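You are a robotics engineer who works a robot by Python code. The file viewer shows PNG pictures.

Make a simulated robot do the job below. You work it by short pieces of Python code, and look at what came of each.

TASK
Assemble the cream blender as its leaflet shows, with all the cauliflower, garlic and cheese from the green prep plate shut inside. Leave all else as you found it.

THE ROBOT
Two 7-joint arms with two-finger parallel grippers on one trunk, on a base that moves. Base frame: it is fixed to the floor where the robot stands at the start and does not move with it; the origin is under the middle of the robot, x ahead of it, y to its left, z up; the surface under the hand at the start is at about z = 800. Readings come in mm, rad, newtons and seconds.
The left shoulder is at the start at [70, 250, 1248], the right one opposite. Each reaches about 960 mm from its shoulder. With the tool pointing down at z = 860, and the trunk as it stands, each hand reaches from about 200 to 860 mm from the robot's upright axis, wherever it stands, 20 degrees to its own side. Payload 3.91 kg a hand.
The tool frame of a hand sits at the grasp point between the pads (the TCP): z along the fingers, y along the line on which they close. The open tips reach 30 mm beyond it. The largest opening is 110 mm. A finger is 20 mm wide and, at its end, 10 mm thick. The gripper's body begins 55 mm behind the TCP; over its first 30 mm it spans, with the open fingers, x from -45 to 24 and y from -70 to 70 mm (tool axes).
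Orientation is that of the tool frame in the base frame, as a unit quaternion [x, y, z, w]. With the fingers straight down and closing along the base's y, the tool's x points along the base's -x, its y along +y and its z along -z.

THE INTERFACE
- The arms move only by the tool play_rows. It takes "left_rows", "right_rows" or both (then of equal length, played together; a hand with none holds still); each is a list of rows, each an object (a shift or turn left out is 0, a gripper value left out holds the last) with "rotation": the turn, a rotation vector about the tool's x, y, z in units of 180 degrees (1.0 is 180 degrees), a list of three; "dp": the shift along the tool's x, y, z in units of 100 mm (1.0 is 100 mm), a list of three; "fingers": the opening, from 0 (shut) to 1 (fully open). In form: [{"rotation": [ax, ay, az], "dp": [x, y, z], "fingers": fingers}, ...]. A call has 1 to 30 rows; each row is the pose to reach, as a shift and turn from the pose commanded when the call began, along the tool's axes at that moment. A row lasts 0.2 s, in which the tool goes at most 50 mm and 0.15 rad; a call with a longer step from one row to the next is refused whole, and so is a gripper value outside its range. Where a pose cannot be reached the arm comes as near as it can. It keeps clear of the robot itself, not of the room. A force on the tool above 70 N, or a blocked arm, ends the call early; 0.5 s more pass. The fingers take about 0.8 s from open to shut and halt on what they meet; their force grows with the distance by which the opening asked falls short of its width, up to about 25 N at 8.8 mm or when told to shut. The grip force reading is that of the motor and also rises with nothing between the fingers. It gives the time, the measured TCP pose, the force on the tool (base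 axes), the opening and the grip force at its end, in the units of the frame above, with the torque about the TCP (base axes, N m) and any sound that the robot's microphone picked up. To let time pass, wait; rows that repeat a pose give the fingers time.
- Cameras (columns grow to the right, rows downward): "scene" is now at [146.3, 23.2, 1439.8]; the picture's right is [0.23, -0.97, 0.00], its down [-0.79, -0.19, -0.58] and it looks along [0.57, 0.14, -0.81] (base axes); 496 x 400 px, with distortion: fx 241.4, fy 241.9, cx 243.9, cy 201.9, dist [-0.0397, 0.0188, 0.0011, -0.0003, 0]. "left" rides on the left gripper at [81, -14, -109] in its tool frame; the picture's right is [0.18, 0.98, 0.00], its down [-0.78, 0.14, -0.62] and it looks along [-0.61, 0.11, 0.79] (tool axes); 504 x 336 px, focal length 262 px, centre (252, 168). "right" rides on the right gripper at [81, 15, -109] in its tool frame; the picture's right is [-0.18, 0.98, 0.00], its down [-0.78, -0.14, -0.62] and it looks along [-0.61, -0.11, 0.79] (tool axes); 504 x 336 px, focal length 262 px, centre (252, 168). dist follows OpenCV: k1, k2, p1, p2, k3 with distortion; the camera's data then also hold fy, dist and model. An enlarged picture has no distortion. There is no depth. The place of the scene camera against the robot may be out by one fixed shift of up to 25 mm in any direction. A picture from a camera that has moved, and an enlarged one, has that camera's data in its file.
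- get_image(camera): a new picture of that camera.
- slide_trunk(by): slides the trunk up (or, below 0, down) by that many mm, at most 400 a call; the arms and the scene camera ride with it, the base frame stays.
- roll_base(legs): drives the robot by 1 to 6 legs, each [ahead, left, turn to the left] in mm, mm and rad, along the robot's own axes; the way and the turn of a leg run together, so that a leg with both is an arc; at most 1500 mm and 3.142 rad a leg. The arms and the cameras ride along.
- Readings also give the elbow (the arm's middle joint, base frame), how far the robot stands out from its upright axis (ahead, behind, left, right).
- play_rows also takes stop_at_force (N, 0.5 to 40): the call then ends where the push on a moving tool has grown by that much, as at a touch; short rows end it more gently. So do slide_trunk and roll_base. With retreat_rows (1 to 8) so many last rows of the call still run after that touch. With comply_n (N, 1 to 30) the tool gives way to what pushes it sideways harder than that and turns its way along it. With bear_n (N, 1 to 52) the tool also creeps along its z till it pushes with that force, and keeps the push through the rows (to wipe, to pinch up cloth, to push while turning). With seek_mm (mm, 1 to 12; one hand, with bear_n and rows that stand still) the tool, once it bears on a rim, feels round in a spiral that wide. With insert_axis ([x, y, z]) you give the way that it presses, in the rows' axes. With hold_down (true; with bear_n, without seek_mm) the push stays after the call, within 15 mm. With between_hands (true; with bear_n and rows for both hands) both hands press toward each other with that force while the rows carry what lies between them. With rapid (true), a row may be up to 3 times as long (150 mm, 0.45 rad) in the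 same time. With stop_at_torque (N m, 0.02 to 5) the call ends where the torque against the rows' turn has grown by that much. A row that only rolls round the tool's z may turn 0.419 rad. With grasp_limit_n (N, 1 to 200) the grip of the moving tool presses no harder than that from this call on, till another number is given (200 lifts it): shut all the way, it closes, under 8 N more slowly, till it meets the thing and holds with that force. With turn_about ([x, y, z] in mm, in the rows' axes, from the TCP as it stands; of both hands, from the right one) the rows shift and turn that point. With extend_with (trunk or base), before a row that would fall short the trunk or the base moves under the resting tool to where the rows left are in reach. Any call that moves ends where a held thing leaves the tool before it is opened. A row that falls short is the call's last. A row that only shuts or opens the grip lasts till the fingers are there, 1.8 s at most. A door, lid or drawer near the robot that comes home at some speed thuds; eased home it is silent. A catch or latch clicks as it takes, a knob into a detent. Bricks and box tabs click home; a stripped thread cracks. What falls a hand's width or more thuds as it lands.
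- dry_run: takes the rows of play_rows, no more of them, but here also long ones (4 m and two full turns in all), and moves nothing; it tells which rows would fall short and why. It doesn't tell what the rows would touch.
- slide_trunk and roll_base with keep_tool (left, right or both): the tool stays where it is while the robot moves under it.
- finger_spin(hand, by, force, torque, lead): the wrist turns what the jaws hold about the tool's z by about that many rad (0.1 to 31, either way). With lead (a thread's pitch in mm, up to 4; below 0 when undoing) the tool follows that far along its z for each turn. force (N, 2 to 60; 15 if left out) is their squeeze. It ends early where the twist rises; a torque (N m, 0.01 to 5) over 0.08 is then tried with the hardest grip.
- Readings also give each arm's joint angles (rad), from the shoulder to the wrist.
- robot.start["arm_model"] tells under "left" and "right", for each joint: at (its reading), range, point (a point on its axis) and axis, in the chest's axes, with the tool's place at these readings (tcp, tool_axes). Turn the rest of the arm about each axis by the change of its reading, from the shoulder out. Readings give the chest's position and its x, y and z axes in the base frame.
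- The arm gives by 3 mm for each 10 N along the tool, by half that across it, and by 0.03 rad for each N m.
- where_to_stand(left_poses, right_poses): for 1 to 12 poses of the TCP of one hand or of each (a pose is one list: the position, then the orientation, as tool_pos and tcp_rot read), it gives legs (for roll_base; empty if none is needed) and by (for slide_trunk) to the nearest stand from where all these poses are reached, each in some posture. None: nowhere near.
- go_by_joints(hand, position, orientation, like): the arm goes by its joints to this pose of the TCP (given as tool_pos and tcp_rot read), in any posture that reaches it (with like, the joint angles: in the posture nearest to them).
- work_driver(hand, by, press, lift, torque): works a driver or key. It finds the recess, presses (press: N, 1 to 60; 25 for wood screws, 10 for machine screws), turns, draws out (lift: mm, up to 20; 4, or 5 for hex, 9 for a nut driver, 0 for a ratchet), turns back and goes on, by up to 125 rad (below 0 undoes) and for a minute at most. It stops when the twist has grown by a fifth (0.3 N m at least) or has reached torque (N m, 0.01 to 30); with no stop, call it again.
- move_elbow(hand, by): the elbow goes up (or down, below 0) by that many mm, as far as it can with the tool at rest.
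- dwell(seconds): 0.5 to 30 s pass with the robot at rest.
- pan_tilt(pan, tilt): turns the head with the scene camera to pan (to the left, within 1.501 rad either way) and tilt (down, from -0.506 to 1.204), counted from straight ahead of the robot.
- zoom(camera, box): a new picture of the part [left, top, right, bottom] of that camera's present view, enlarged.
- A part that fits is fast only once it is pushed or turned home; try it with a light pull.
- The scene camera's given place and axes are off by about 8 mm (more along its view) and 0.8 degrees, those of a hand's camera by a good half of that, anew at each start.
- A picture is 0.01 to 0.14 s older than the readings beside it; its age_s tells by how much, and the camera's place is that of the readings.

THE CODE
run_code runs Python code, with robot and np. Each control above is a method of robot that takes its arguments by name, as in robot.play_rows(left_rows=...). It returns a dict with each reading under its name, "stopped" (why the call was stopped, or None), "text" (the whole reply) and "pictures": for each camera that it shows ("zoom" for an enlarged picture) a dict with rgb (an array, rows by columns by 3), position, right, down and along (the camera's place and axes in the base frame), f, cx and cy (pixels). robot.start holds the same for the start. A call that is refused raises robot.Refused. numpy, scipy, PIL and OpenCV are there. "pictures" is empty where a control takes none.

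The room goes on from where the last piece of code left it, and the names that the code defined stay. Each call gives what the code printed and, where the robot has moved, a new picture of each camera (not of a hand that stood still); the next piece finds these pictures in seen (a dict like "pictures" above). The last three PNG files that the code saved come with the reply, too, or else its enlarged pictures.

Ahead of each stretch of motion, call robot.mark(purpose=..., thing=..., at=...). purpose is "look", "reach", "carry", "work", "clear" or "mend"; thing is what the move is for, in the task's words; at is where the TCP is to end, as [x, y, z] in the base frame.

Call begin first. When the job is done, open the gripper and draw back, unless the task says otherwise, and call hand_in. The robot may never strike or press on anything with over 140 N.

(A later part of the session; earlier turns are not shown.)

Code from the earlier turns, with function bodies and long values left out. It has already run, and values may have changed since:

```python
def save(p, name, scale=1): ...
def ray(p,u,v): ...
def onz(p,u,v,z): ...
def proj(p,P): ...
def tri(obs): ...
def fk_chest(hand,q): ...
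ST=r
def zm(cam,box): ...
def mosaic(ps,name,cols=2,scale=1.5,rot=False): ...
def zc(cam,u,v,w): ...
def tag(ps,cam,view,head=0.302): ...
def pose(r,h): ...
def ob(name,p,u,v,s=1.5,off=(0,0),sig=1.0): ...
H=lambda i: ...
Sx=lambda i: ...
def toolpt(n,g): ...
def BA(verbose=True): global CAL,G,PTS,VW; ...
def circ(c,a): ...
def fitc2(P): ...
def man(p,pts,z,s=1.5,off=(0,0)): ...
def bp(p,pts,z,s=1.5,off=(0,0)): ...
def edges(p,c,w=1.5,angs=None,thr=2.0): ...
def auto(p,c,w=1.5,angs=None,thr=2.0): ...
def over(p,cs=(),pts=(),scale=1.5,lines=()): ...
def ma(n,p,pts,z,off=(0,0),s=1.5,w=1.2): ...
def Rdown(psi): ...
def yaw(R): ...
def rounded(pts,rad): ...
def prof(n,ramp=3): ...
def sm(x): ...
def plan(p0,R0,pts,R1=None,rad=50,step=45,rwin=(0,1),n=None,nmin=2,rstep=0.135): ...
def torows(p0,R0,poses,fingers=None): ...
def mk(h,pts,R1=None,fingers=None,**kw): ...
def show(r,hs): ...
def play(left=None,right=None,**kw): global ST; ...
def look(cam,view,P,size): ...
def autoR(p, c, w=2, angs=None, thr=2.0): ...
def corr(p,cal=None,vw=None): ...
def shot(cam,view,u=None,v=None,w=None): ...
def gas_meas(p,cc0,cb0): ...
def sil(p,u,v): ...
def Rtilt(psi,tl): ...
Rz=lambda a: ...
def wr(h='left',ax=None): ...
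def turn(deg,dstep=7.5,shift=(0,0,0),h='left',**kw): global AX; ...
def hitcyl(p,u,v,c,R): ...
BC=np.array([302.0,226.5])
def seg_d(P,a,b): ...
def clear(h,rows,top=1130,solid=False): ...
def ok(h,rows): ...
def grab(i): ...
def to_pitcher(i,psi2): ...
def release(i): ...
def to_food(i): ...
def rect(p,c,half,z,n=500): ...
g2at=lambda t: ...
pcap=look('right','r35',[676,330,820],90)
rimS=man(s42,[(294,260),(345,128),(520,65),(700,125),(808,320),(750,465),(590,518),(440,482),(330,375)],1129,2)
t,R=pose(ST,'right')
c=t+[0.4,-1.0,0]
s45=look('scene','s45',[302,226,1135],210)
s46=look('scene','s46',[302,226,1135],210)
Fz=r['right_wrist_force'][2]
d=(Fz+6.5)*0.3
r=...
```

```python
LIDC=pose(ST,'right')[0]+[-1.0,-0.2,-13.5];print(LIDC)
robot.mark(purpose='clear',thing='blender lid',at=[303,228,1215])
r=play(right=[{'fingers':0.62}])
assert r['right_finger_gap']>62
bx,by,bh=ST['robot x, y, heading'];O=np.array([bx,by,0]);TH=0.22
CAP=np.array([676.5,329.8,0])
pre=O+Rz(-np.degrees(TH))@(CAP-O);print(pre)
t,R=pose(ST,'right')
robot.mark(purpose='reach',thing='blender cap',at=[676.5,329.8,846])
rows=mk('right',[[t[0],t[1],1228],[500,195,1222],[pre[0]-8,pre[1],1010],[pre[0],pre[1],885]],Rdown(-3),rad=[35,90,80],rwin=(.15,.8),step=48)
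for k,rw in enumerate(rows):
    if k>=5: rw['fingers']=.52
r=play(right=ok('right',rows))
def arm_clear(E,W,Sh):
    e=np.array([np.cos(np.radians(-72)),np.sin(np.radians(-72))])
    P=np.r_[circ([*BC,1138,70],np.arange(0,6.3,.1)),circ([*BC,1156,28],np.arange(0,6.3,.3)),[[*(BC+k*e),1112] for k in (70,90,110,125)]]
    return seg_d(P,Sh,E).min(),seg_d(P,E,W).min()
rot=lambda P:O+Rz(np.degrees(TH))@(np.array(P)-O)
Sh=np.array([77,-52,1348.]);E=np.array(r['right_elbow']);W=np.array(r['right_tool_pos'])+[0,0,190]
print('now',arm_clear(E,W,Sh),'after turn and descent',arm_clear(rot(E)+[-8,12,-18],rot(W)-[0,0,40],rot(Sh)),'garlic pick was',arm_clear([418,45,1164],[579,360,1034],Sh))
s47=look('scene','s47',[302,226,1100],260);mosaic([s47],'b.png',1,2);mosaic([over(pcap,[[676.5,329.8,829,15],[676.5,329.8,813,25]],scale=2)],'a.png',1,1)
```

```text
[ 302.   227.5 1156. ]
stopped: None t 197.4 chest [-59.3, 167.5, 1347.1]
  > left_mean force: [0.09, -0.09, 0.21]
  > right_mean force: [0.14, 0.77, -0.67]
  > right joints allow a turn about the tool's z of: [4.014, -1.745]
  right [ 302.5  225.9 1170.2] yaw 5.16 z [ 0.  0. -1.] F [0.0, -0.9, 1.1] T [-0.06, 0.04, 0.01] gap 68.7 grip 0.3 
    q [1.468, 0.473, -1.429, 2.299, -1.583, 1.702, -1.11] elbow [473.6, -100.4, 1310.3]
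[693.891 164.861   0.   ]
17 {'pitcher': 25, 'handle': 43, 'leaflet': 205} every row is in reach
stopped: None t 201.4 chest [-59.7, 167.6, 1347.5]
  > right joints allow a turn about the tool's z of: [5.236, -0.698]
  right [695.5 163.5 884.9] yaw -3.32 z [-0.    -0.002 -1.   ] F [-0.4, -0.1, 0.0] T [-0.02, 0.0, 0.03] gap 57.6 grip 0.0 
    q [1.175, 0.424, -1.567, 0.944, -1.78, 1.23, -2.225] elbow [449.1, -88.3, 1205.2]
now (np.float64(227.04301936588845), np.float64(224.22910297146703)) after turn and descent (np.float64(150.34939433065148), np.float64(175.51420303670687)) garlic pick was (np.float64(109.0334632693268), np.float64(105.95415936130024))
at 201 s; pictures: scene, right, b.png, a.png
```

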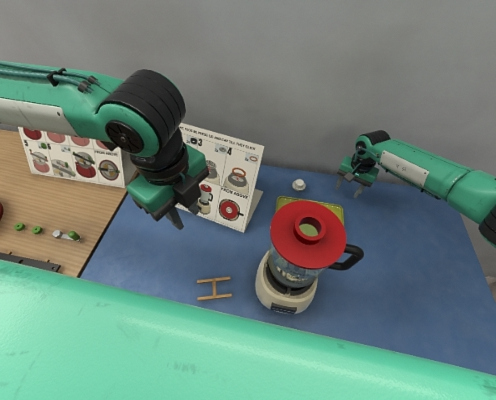

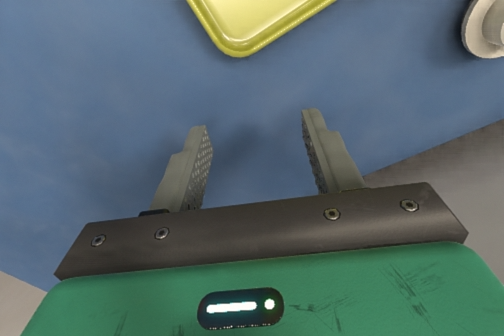

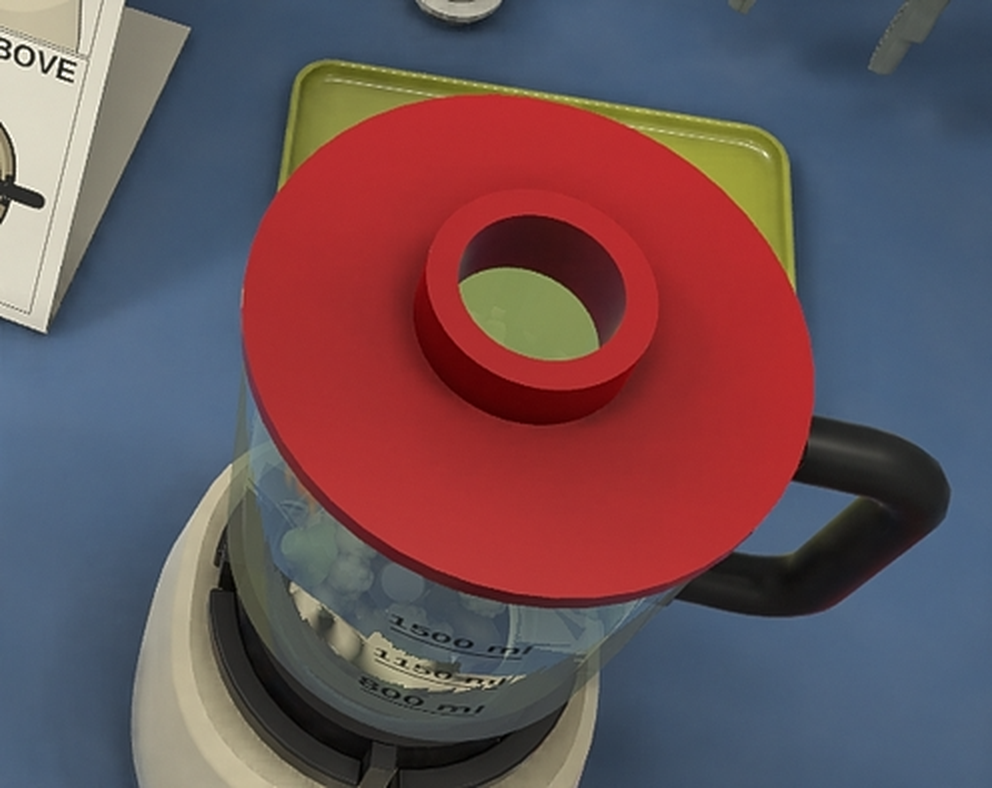

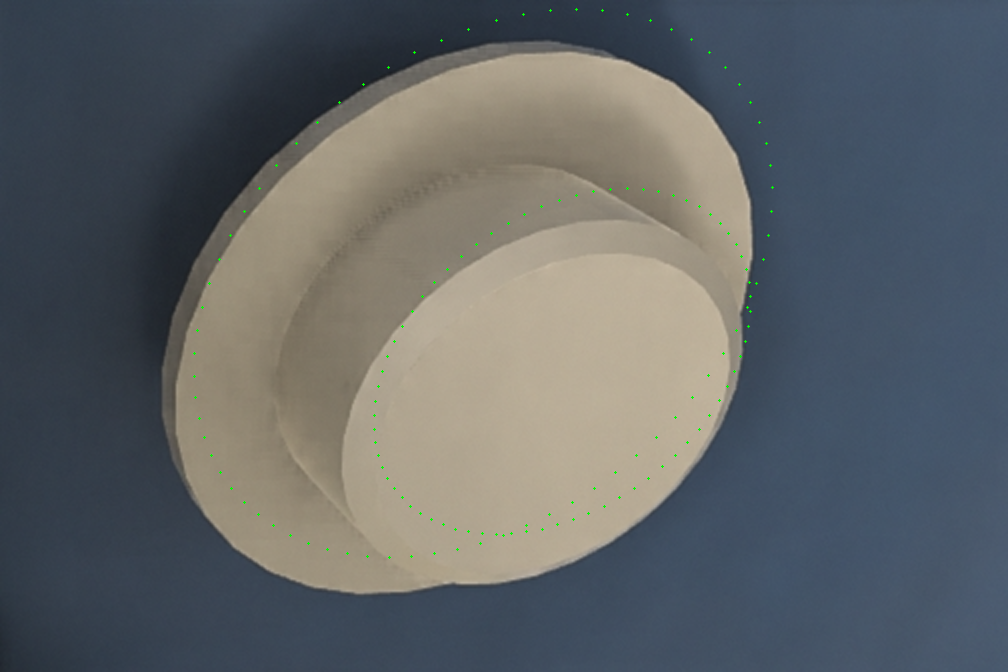

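```python
hole47=man(s47,[(459,278),(527,214),(627,300),(558,361)],1156,2)[0];print(hole47,auto(s47,hole47,1.2))
r=robot.roll_base(legs=[[0,0,0.218]]);ST={**ST,**r};show(r,['left','right']);print(r['robot x, y, heading'])
p48=look('right','r48',[675,328,820],120)
for zz in (812,815,818): print(zz,man(pcap,[(176,395),(300,160),(560,52),(735,150),(753,240),(370,594),(230,540)],zz,2))
mosaic([over(p48,[[674.5,328,830,15],[674.5,328,814,25]],scale=2)],'a.png',1,1)
```

```text
[ 302.908  225.895 1156.      20.132] (array([ 302.659,  226.03 , 1156.   ,   20.017]), 0.07, 120)
stopped: None t 202.7 chest [-59.4, 167.8, 1347.4]
  left [ 143.6  484.3 1185.4] yaw -85.22 z [ 0.008 -0.012 -1.   ] F [0.0, -0.5, -0.4] T [-0.01, 0.02, 0.01] gap 28.0 grip 0.1 
    q [1.606, 0.878, -1.491, 2.522, 1.663, -1.6, -0.365] elbow [-40.9, 807.5, 1360.3]
  right [676.7 328.8 884.2] yaw 9.40 z [ 0.  0. -1.] F [0.2, -0.2, -0.1] T [0.01, 0.0, 0.04] gap 57.6 grip 0.1 
    q [1.176, 0.424, -1.567, 0.944, -1.78, 1.23, -2.224] elbow [492.6, 28.2, 1203.8]
[-62.3, 166.6, 0.525]
812 (array([674.568, 326.325, 812.   ,  25.499]), 0.043609741010307346)
815 (array([673.664, 328.104, 815.   ,  25.062]), 0.04293595459416011)
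818 (array([672.76 , 329.883, 818.   ,  24.624]), 0.04226050194975528)
at 203 s; pictures: scene, right, left, a.png
```

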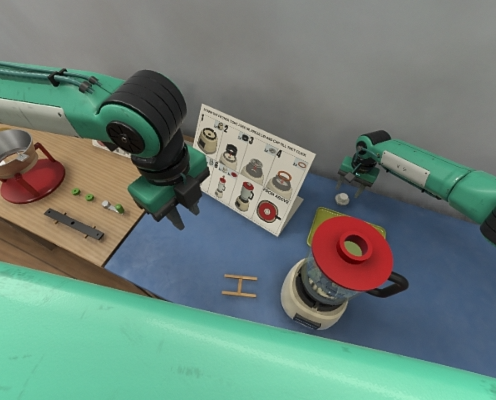

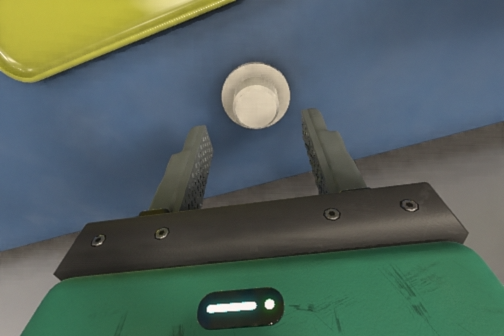

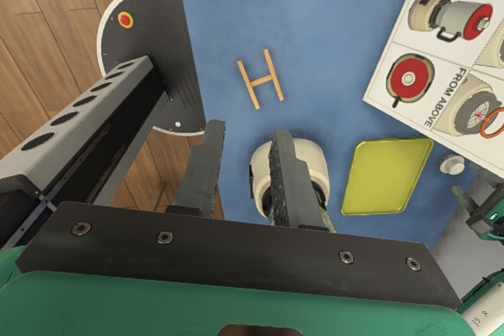

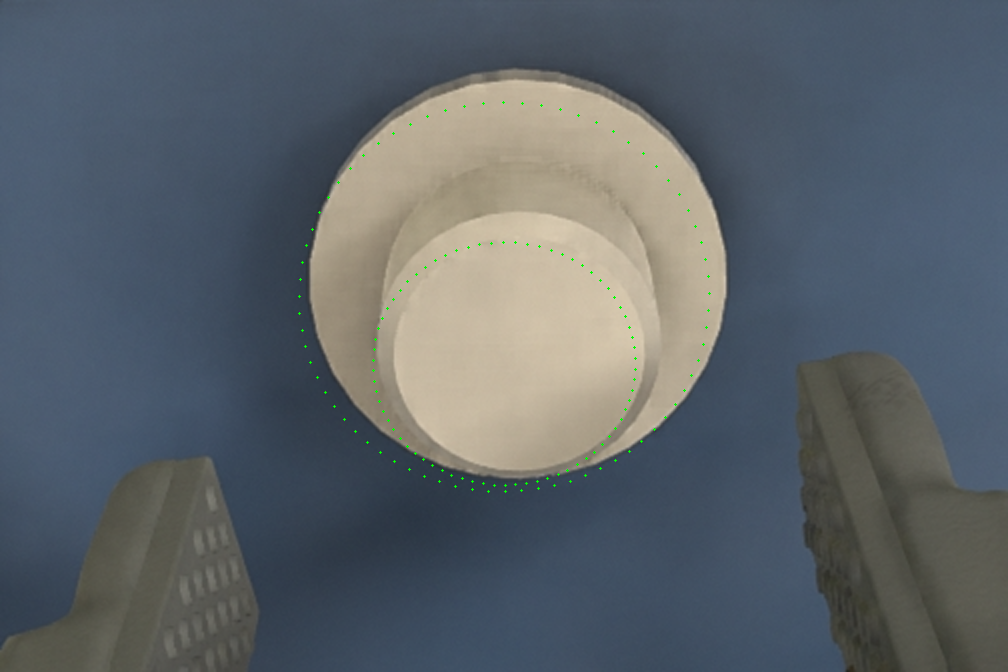

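```python
m=man(p48,[(310,275),(370,138),(520,80),(670,140),(726,275),(660,425),(380,425)],814,2)[0];print(m)
o=corr(p48)['position'];cc=o+(m[:3]-o)*25.1/m[3];print(cc)
s48=look('scene','s48',[302,226,1156],140);hole48=auto(s48,[302.5,226,1156,20],3.5);print(hole48,auto(s48,[302.5,226,1156,27.6],3.5))
cx_,cy_=(m[:2]+cc[:2])/2
r=play(right=mk('right',[[cx_,cy_,868],[cx_,cy_,846.5]],Rdown(9.4),rad=6,step=9),stop_at_force=3)
r=play(right=[{'fingers':0.0}])
assert 28<r['right_finger_gap']<35
t,R=pose(ST,'right');zc2=t[2]-800
robot.mark(purpose='carry',thing='blender cap',at=[302,227,1192])
rows=mk('right',[[t[0]-2,t[1]-3,930],[630,280,1245],[302,227,1243],[302,227,1165+zc2]],R,rad=[45,150,30],step=47)
r=play(right=ok('right',rows))
p49=look('right','r49',[302,227,1170],130);s49=look('scene','s49',[302,226,1175],130)
mosaic([p49],'a.png',1,2.5);mosaic([over(s49,[hole48[0]],scale=2.5)],'b.png',1,1)
```

```text
[672.143 329.724 814.     25.176]
[671.905 329.719 814.56 ]
(array([ 303.056,  224.019, 1156.   ,   20.062]), 0.01, 120) (array([ 303.073,  224.007, 1156.   ,   27.684]), 0.01, 120)
stopped: None t 205.7 chest [-58.8, 169.8, 1349.2]
  > right joints allow a turn about the tool's z of: [5.411, -0.698]
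  right [671.6 330.7 846.3] yaw 9.18 z [ 0.    -0.002 -1.   ] F [0.7, 0.3, -0.4] T [0.01, -0.01, -0.03] gap 57.6 grip 0.1 
    q [1.127, 0.379, -1.574, 0.86, -1.787, 1.175, -2.253] elbow [482.3, 44.4, 1181.9]
stopped: None t 206.5 chest [-58.8, 169.8, 1349.3]
  > left_mean force: [0.05, 0.33, 0.17]
  > right_mean force: [-0.02, -0.14, 0.2]
  > right joints allow a turn about the tool's z of: [5.411, -0.698]
  right [672.2 331.1 847.1] yaw 9.18 z [-0.002 -0.002 -1.   ] F [-0.6, 0.5, 0.8] T [-0.01, -0.03, -0.01] gap 30.5 grip 24.6 
    q [1.129, 0.379, -1.574, 0.862, -1.787, 1.178, -2.251] elbow [481.3, 41.3, 1186.5]
18 {'pitcher': 50, 'handle': 71, 'leaflet': 68} every row is in reach
stopped: None t 210.5 chest [-59.7, 168.7, 1346.7]
  > right joints allow a turn about the tool's z of: [4.014, -1.92]
  right [ 301.3  224.  1212.8] yaw 9.18 z [-0.002 -0.002 -1.   ] F [-0.3, 0.4, -0.5] T [0.0, -0.01, 0.04] gap 30.5 grip 25.4 
    q [1.595, 0.714, -1.389, 2.447, -1.408, 1.684, -1.037] elbow [515.3, -72.3, 1355.6]
at 211 s; pictures: scene, right, a.png, b.png
```

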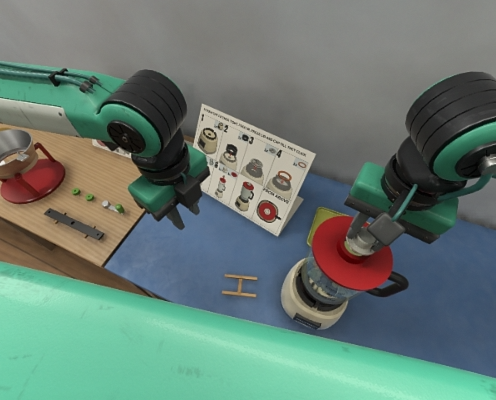

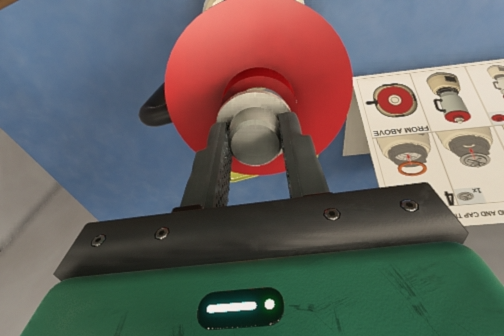

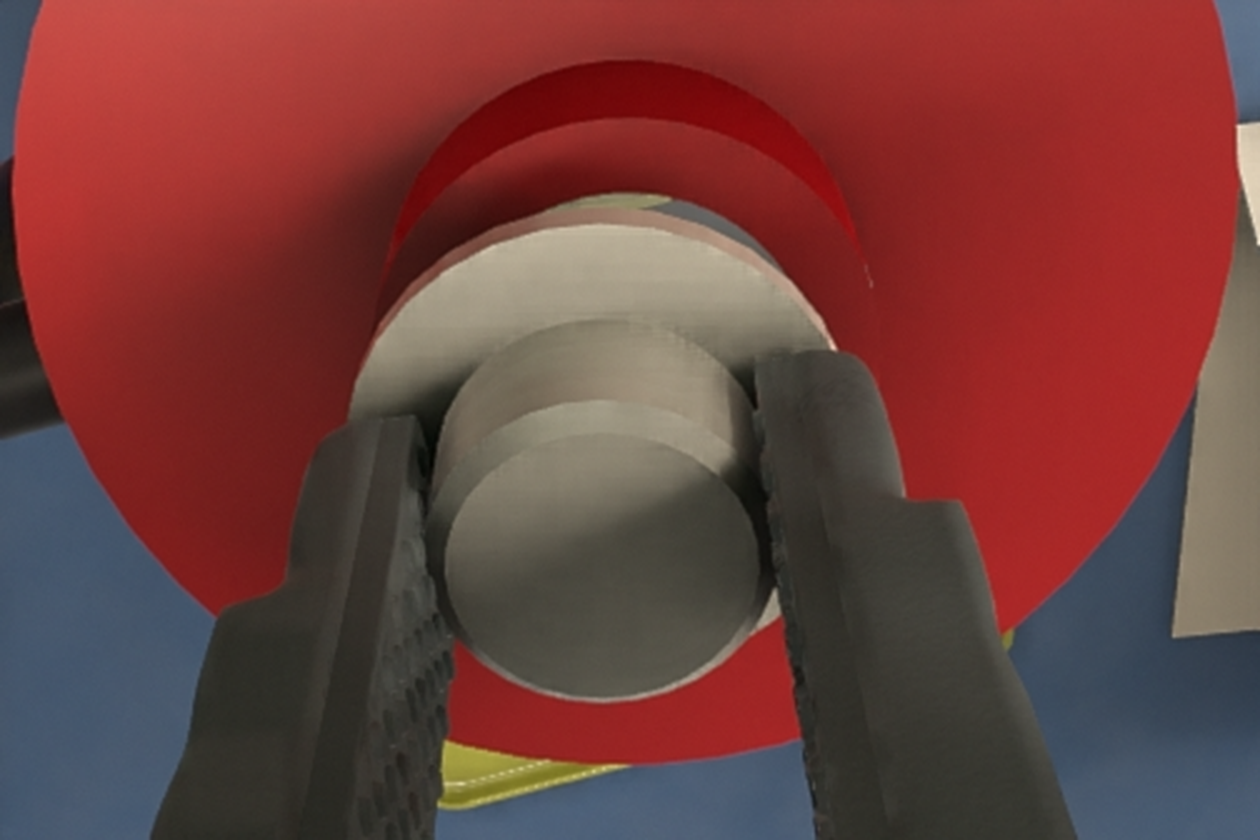

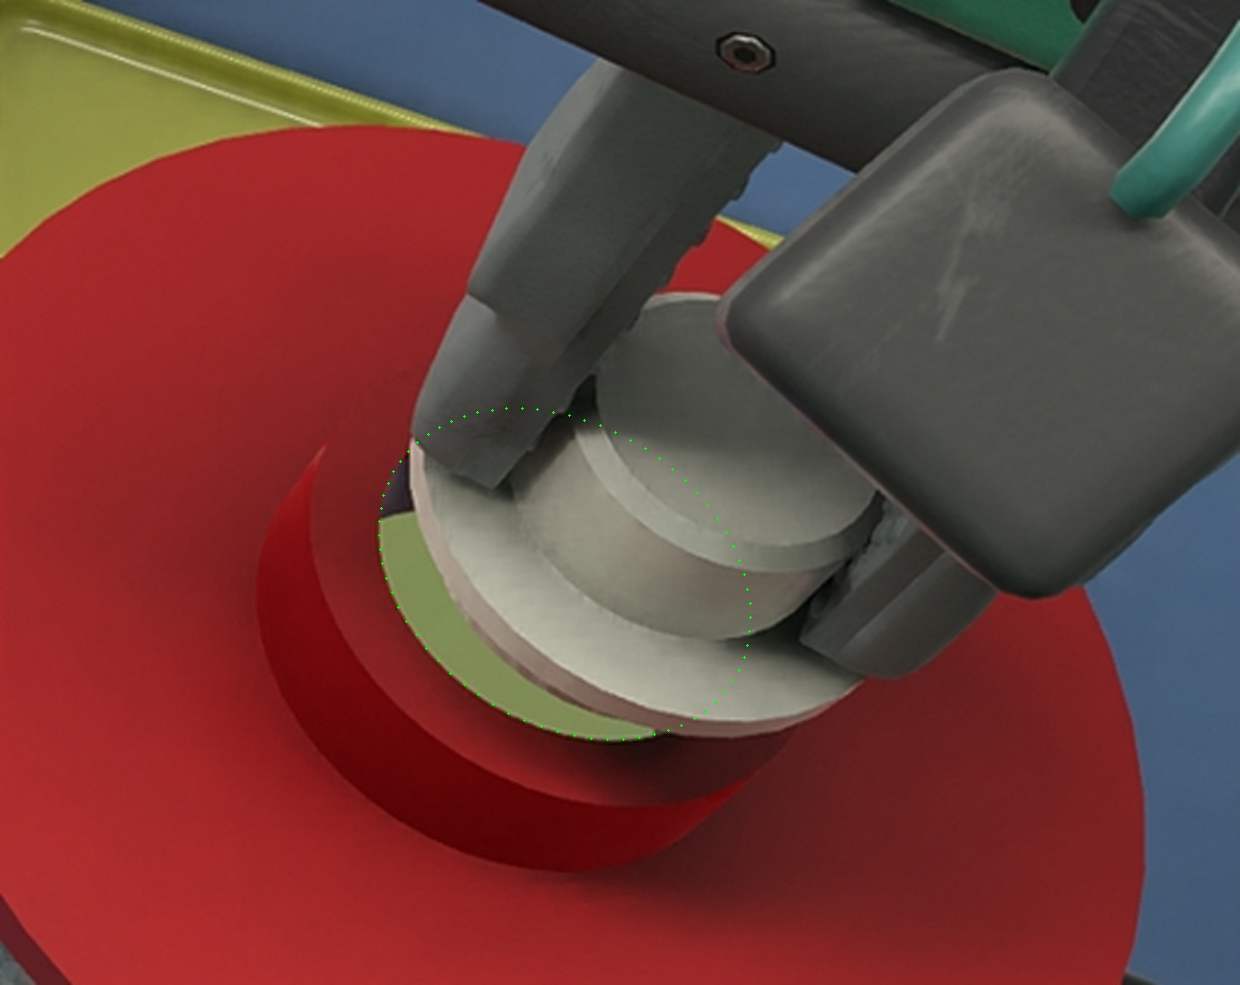

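```python
t,R=pose(ST,'right')
fl_h=[(353,405),(400,325),(490,248),(605,223),(720,250),(800,320),(765,622)];fl_s=[(418,450),(450,560),(540,660),(720,721),(850,686)]
nk_h=[(400,250),(480,160),(625,117),(770,160),(850,245)];nk_s=[(312,480),(340,610),(450,740),(630,807),(745,780)]
tp_h=[(445,565),(490,475),(603,432),(720,478),(759,565),(710,660),(603,697),(490,655)];tp_s=[(598,380),(640,480),(780,546),(865,510),(680,301)]
def both(ph,ps,zs):
    for zz in zs: print(' ',zz,man(p49,ph,zz,2.5)[0].round(2),man(s49,ps,zz,2.5)[0].round(2))
print('flange');both(fl_h,fl_s,(1178,1180,1182));print('top');both(tp_h,tp_s,(1194,1196,1198));print('neck');both(nk_h,nk_s,(1154,1156,1158))
print('lid',autoR(p49,[302,227,1138,70.2],3,np.r_[40:110:3,260:335:3]))
```

```text
flange
  1178 [ 303.22  224.1  1178.     25.28] [ 301.9   221.61 1178.     24.97]
  1180 [ 302.09  224.09 1180.     24.94] [ 300.44  221.78 1180.     24.83]
  1182 [ 300.96  224.09 1182.     24.6 ] [ 298.98  221.94 1182.     24.69]
top
  1194 [ 304.96  224.06 1194.     14.5 ] [ 304.52  220.93 1194.     14.12]
  1196 [ 303.67  224.05 1196.     14.28] [ 302.98  221.1  1196.     14.04]
  1198 [ 302.37  224.05 1198.     14.06] [ 301.43  221.28 1198.     13.96]
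neck
  1154 [ 303.8   226.63 1154.     27.59] [ 305.99  223.77 1154.     28.59]
  1156 [ 302.82  226.59 1156.     27.27] [ 304.6   223.91 1156.     28.44]
  1158 [ 301.84  226.56 1158.     26.95] [ 303.22  224.05 1158.     28.29]
lid (array([ 302.649,  226.849, 1139.512,   70.2  ]), 0.09, 35)
at 211 s; pictures: none, as the robot has not moved
```

```python
t,R=pose(ST,'right');c=t+[0.9,2.55,0]
r=play(right=mk('right',[c+[0,0,-5],c+[0,0,-24]],None,rad=2.5,step=3.5),stop_at_force=4)
p50=look('right','r50',[302,227,1160],130);s50=look('scene','s50',[302,226,1165],130)
mosaic([p50],'a.png',1,2.5);mosaic([over(s50,[hole48[0]],scale=2.5)],'b.png',1,1)
t,R=pose(ST,'right')
print('lid',autoR(p50,[302,227,1139,70.2],3,np.r_[40:110:3,260:335:3]),'flange',auto(p50,[t[0]+1.1,t[1]+.1,t[2]-33.3,25],0.8,np.arange(125,250,3)))
```

```text
stopped: stopped in row 6 (right hand): the force on the tool changed by as much as was asked; the commanded pose now lies on the row's line, as far along as the tool got t 212.1 chest [-60.0, 168.8, 1346.6]
  > right joints allow a turn about the tool's z of: [4.014, -1.92]
  > stopped in row 6 (right hand): the force on the tool changed by as much as was asked; the commanded pose now lies on the row's line, as far along as the tool got
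  right [ 301.8  226.8 1205.2] yaw 9.17 z [-0.004 -0.004 -1.   ] F [-0.3, -0.1, -0.6] T [0.01, 0.03, 0.01] gap 30.5 grip 25.6 
    q [1.58, 0.707, -1.403, 2.438, -1.433, 1.681, -1.04] elbow [515.1, -71.6, 1354.7]
lid (array([ 301.523,  225.908, 1139.714,   70.2  ]), 0.07, 25) flange (array([ 303.385,  226.742, 1171.9  ,   25.598]), 0.05, 36)
at 212 s; pictures: scene, right, a.png, b.png
```

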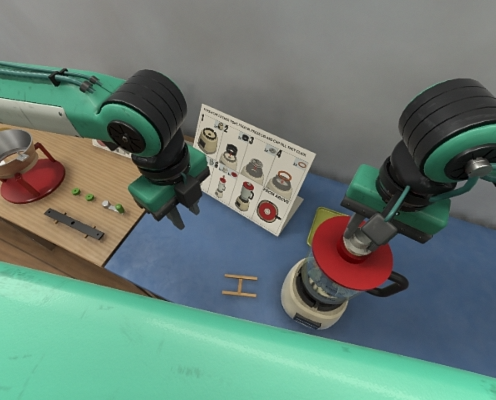

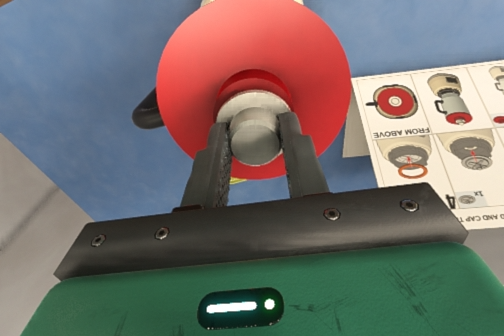

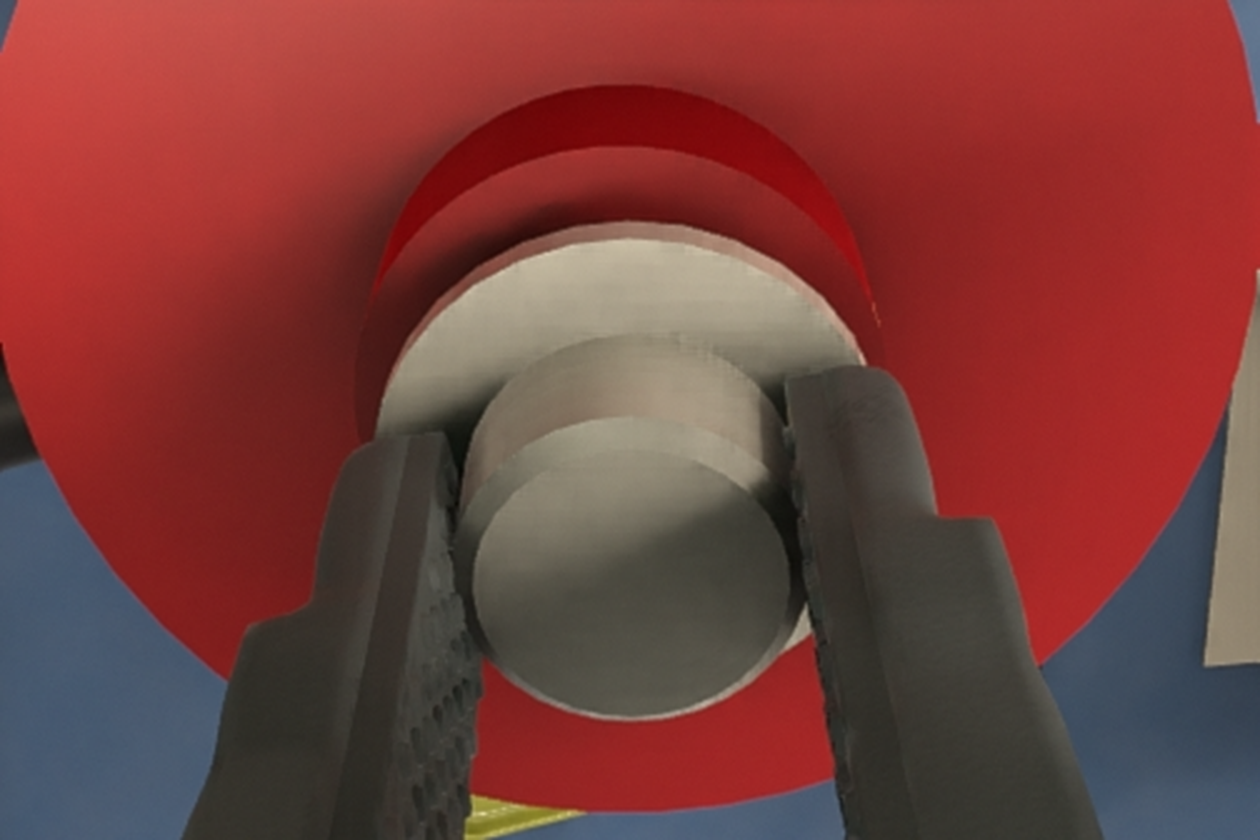

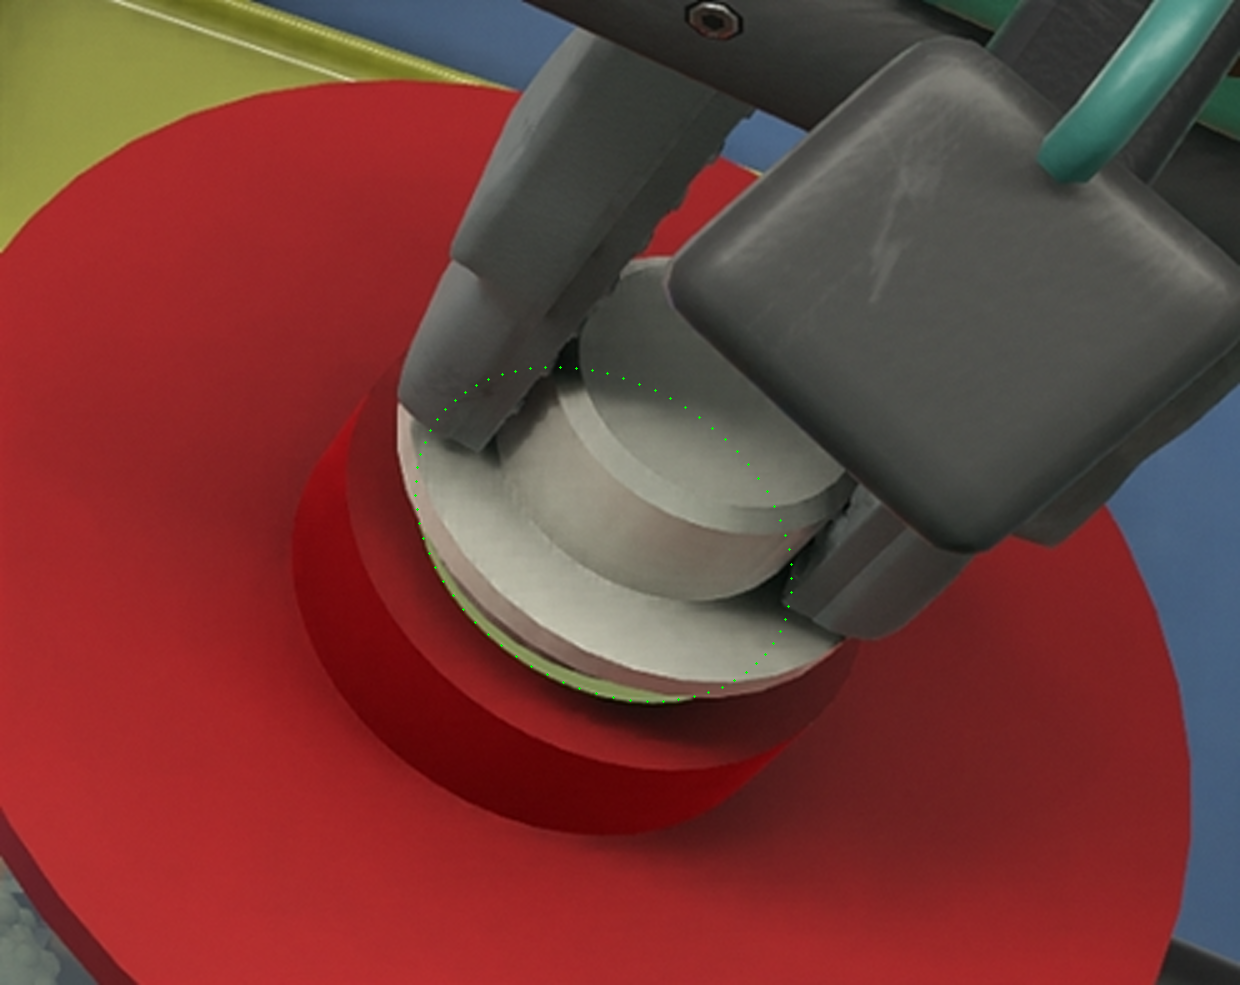

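```python
def both2(ph,ps,zs):
    for zz in zs: print(' ',zz,man(p50,ph,zz,2.5)[0].round(2),man(s50,ps,zz,2.5)[0].round(2))
sh=lambda L:[(u+29.5,v+16) for u,v in L]
print('flange');both2(sh(fl_h),[(405,415),(437,523),(525,621),(705,683),(833,648)],(1171,1172,1173))
print('neck');both2([(355,360),(378,290),(465,190),(620,146),(770,190),(865,285),(886,350)],[(348,445),(378,575),(490,704),(668,770),(782,742),(858,660),(395,365)],(1155,1156,1157))
for zz in (1155,1156,1157): print(auto(p50,[302,226,zz,27.5],1.5,np.arange(115,265,3),thr=1)[0],auto(s50,[303,224,zz,27.6],1.5,np.arange(110,235,3),thr=1)[0])
print('plug edge',bp(s50,[(470,610),(520,648),(570,669)],1159,2.5))
```

```text
flange
  1171 [ 303.2   226.84 1171.     24.95] [ 302.87  225.23 1171.     25.09]
  1172 [ 302.63  226.84 1172.     24.78] [ 302.15  225.3  1172.     25.02]
  1173 [ 302.07  226.84 1173.     24.61] [ 301.43  225.37 1173.     24.95]
neck
  1155 [ 303.51  225.8  1155.     28.34] [ 304.38  223.53 1155.     27.62]
  1156 [ 303.    225.81 1156.     28.16] [ 303.69  223.6  1156.     27.55]
  1157 [ 302.49  225.81 1157.     27.99] [ 303.    223.67 1157.     27.47]
[ 303.313  225.773 1155.      28.14 ] [ 303.568  223.852 1155.      27.639]
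[ 302.801  225.77  1156.      27.965] [ 302.913  223.926 1156.      27.588]
[ 302.277  225.777 1157.      27.785] [ 302.207  223.987 1157.      27.516]
plug edge [[ 282.648  230.501 1159.   ]
 [ 282.245  224.392 1159.   ]
 [ 283.626  219.264 1159.   ]]
at 212 s; pictures: none, as the robot has not moved
```

```python
t,R=pose(ST,'right');c=t+[-0.9,-1.15,0]
pts=[c+[0,0,z] for z in (0,-0.5,-2,-4,-6,-8,-10,-12,-14)]
r=play(right=torows(t,R,[(p,R) for p in pts]),stop_at_force=5)
p51=look('right','r51',[302,227,1160],130);s51=look('scene','s51',[302,226,1165],130)
mosaic([p51,s51],'a.png',2,1.5)
```

```text
stopped: stopped in row 9 (right hand): the force on the tool changed by as much as was asked; the commanded pose now lies on the row's line, as far along as the tool got t 214.4 chest [-59.9, 168.8, 1346.6]
  > right joints allow a turn about the tool's z of: [4.014, -1.92]
  > stopped in row 9 (right hand): the force on the tool changed by as much as was asked; the commanded pose now lies on the row's line, as far along as the tool got
  right [ 302.5  227.4 1195.5] yaw 9.17 z [-0.002 -0.004 -1.   ] F [0.1, 0.5, -0.2] T [-0.01, 0.02, 0.0] gap 30.5 grip 24.6 
    q [1.56, 0.709, -1.417, 2.445, -1.463, 1.674, -1.038] elbow [519.8, -66.1, 1347.9]
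at 214 s; pictures: scene, right, a.png
```

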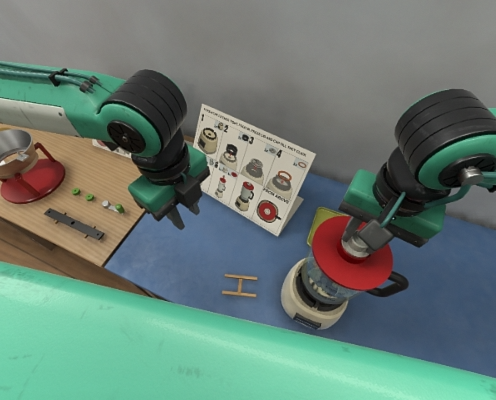

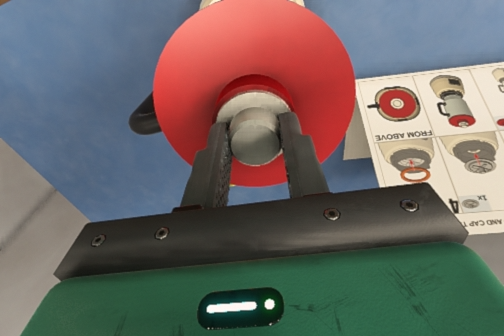

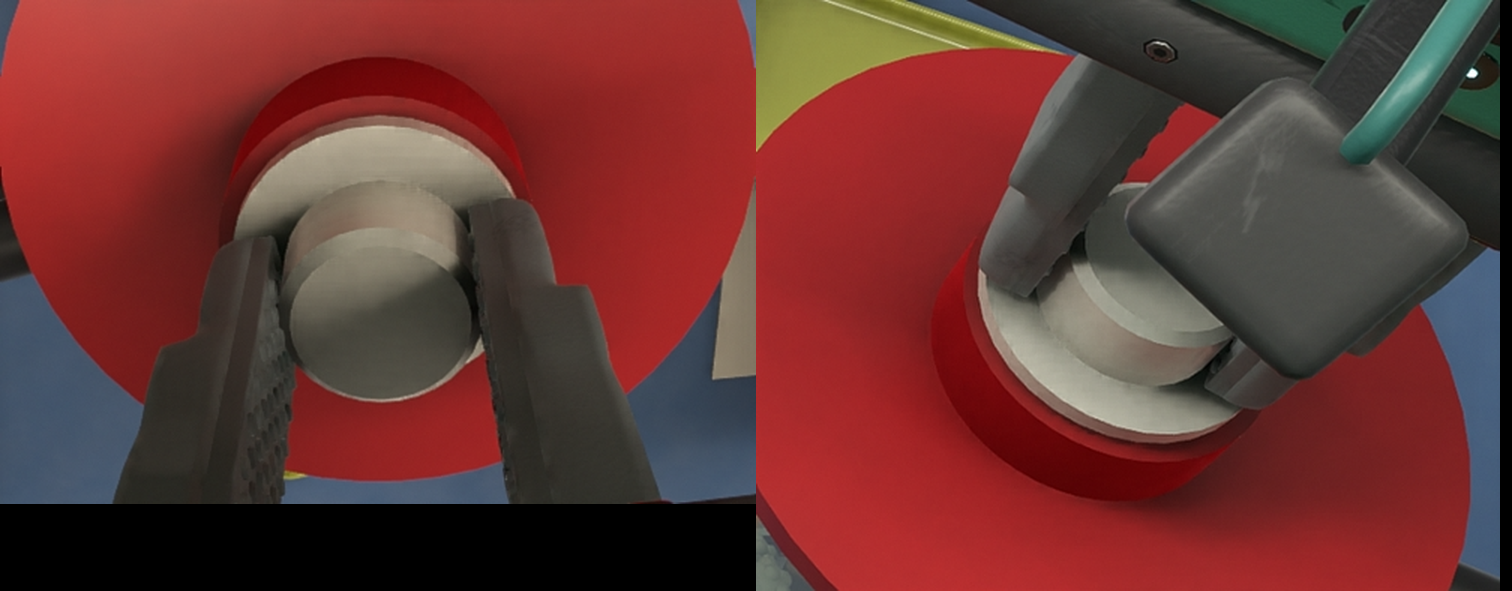

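```python
robot.mark(purpose='work',thing='blender cap',at=[302.5,227.4,1193])
r=play(right=[{}]*4,bear_n=28)
heard='heard' in r['text']
if heard:
    d=(r['right_wrist_force'][2]+4.5)*0.32
    r=play(right=[{'dp':[0,0,-d*k/100]} for k in (.35,.65,.88,1,1,1)])
```

```text
stopped: None t 215.3 chest [-62.4, 167.4, 1348.1]
  > left_mean force: [-0.09, 0.13, -0.1]
  > right_mean force: [-0.05, -1.97, 18.69]
  > right joints allow a turn about the tool's z of: [4.014, -1.92]
  > heard: snap
  right [ 301.   226.5 1194.3] yaw 9.18 z [ 0.002  0.    -1.   ] F [0.4, -2.4, 27.6] T [-0.06, 0.0, -0.02] gap 30.5 grip 25.3 
    q [1.553, 0.71, -1.419, 2.443, -1.473, 1.674, -1.044] elbow [518.1, -72.5, 1342.7]
stopped: None t 216.6 chest [-61.1, 167.4, 1347.2]
  > left_mean force: [0.02, -0.12, -0.14]
  > right_mean force: [-1.05, -1.84, 0.3]
  > right joints allow a turn about the tool's z of: [4.014, -1.92]
  right [ 301.3  226.5 1194.4] yaw 9.29 z [ 0.    -0.002 -1.   ] F [-0.9, -1.0, -1.6] T [0.03, -0.04, 0.0] gap 30.5 grip 25.1 
    q [1.555, 0.71, -1.415, 2.447, -1.468, 1.674, -1.04] elbow [518.1, -72.5, 1342.7]
at 217 s; pictures: scene
```

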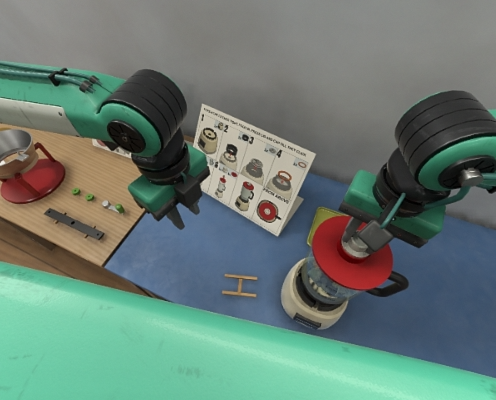

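```python
r=play(right=[{'dp':[0,0,-.011]}]*3)
assert r['right_wrist_force'][2]<-2.5 and r['right_tool_pos'][2]<1196
robot.mark(purpose='clear',thing='blender cap',at=[450,20,1225])
r=play(right=[{'fingers':0.45}])
assert r['right_finger_gap']>42
t,R=pose(ST,'right')
rows=mk('right',[[t[0],t[1],1250],[450,20,1225]],None,rad=35)
for k,rw in enumerate(rows):
    if k>=2: rw['fingers']=1.0
r=play(right=ok('right',rows))
s52=look('scene','s52',[302,226,1050],420);s52b=look('scene','s52',[290,226,980],170);l52=shot('left','l52',300,170,200)
mosaic([s52],'a.png',1,2.5);mosaic([s52b,l52],'b.png',2,1.5)
```

```text
stopped: None t 217.3 chest [-61.0, 168.5, 1347.2]
  > left_mean force: [0.33, -0.02, 0.06]
  > right_mean force: [0.2, -1.44, -4.49]
  > right joints allow a turn about the tool's z of: [4.014, -1.92]
  right [ 301.2  226.7 1194.4] yaw 9.29 z [ 0.    -0.004 -1.   ] F [0.3, -0.7, -5.3] T [-0.04, -0.05, 0.0] gap 30.5 grip 25.4 
    q [1.555, 0.707, -1.415, 2.447, -1.468, 1.676, -1.037] elbow [516.1, -68.7, 1345.6]
stopped: None t 219.3 chest [-61.4, 168.9, 1347.3]
  > left_mean force: [0.02, -0.05, 0.23]
  > right_mean force: [-0.01, -0.2, -0.21]
  > right joints allow a turn about the tool's z of: [4.014, -1.92]
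  right [ 301.1  226.2 1194.2] yaw 9.29 z [-0.002 -0.002 -1.   ] F [0.0, -0.3, 0.5] T [-0.03, 0.01, -0.01] gap 49.4 grip 0.1 
    q [1.553, 0.71, -1.415, 2.449, -1.47, 1.674, -1.038] elbow [518.2, -72.5, 1344.4]
10 {'pitcher': 45, 'handle': 65, 'leaflet': 305} every row is in reach
stopped: None t 222.3 chest [-61.0, 166.3, 1347.6]
  > right joints allow a turn about the tool's z of: [4.887, -1.047]
  right [ 450.5   20.8 1226.2] yaw 9.29 z [-0.002 -0.    -1.   ] F [1.1, 0.2, -0.4] T [0.03, 0.0, 0.0] gap 109.9 grip 0.1 
    q [1.494, 1.494, -1.257, 2.347, -1.408, 1.744, -1.915] elbow [362.5, -335.4, 1349.2]
at 222 s; pictures: scene, right, a.png, b.png
```

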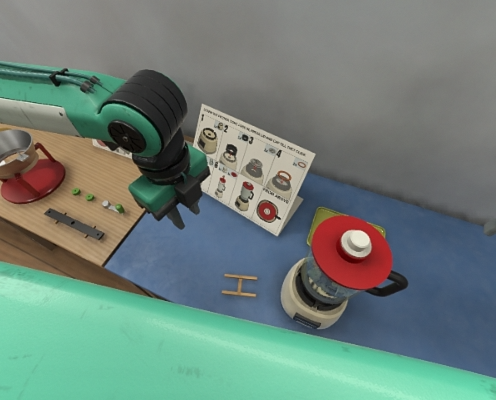

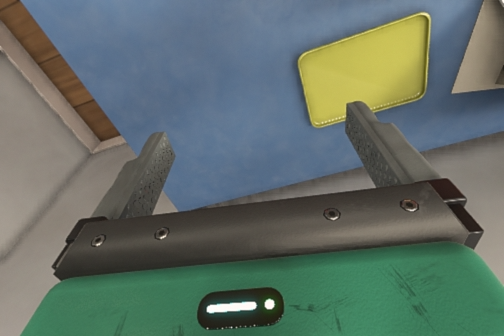

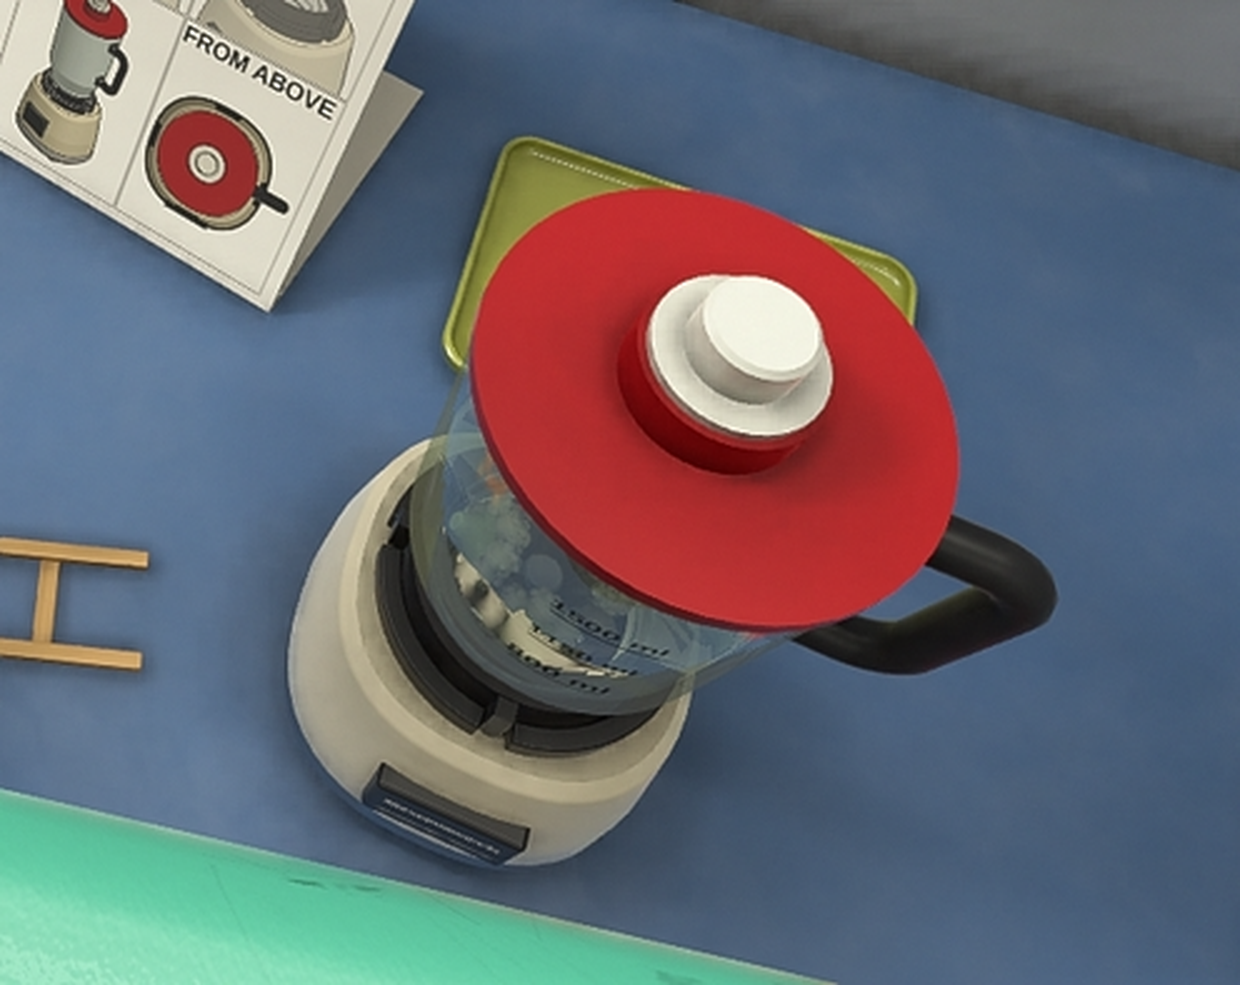

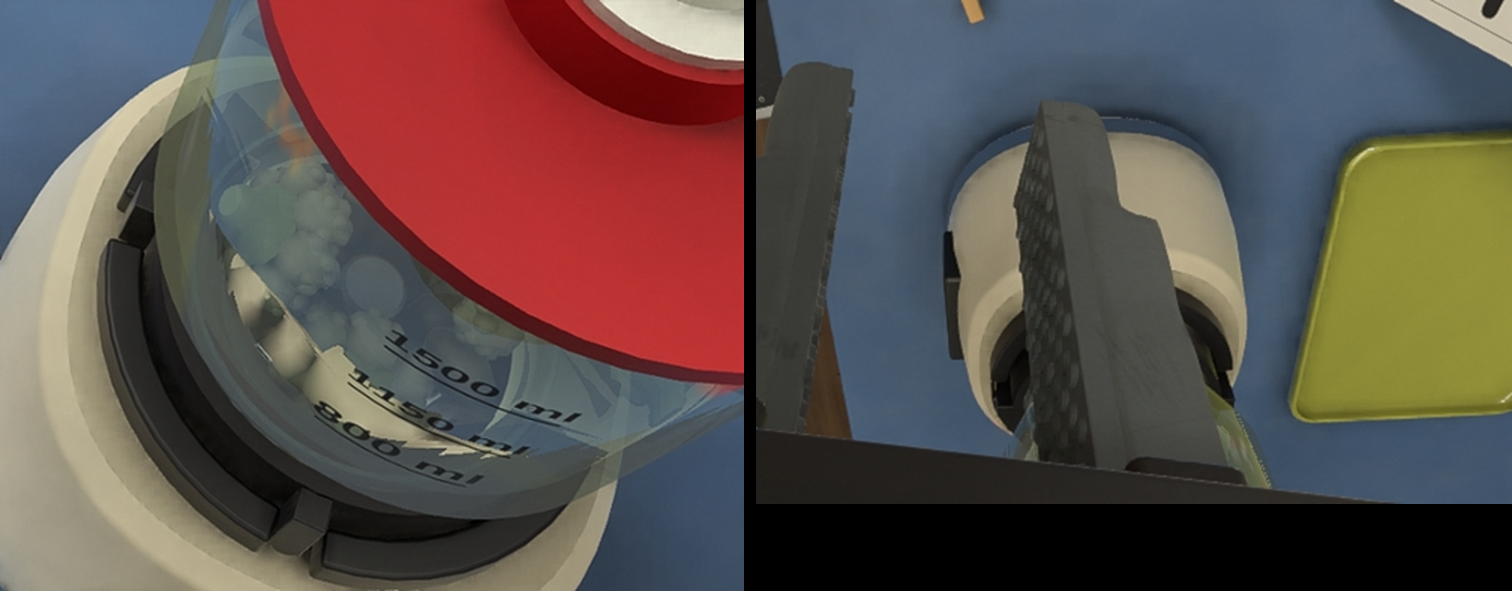

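```python
lid=auto(s52,[302.5,225,1138.5,70.2],3,np.r_[-100:90:3]);print('lid',lid)
col=auto(s52b,[302.5,225,954.5,52.5],2.5,np.arange(140,235,3));print('collar',col)
c=lid[0][:2]
print('scale',[hitcyl(s52b,u/1.5,v/1.5,c,65.5) for u,v in [(384,350),(555,427)]],'(at the stop: 182.4, 212.4)')
L=bp(s52b,[(304,523)],954.5,1.5)[0][:2]-c;print('lug',np.degrees(np.arctan2(L[1],L[0]))%360,np.linalg.norm(L),'(at the stop: 196.2)')
```

```text
lid (array([ 302.205,  223.979, 1138.5  ,   69.982]), 0.11, 62)
collar (array([302.233, 224.026, 954.5  ,  52.371]), 0.05, 31)
scale [(np.float64(181.5779647368458), np.float64(1080.7579968471657)), (np.float64(210.27572840236652), np.float64(1081.0240788085027))] (at the stop: 182.4, 212.4)
lug 195.35680979282657 60.418328759326464 (at the stop: 196.2)
at 222 s; pictures: none, as the robot has not moved
```

Request:
hand_in()

```text
Handed in.
```

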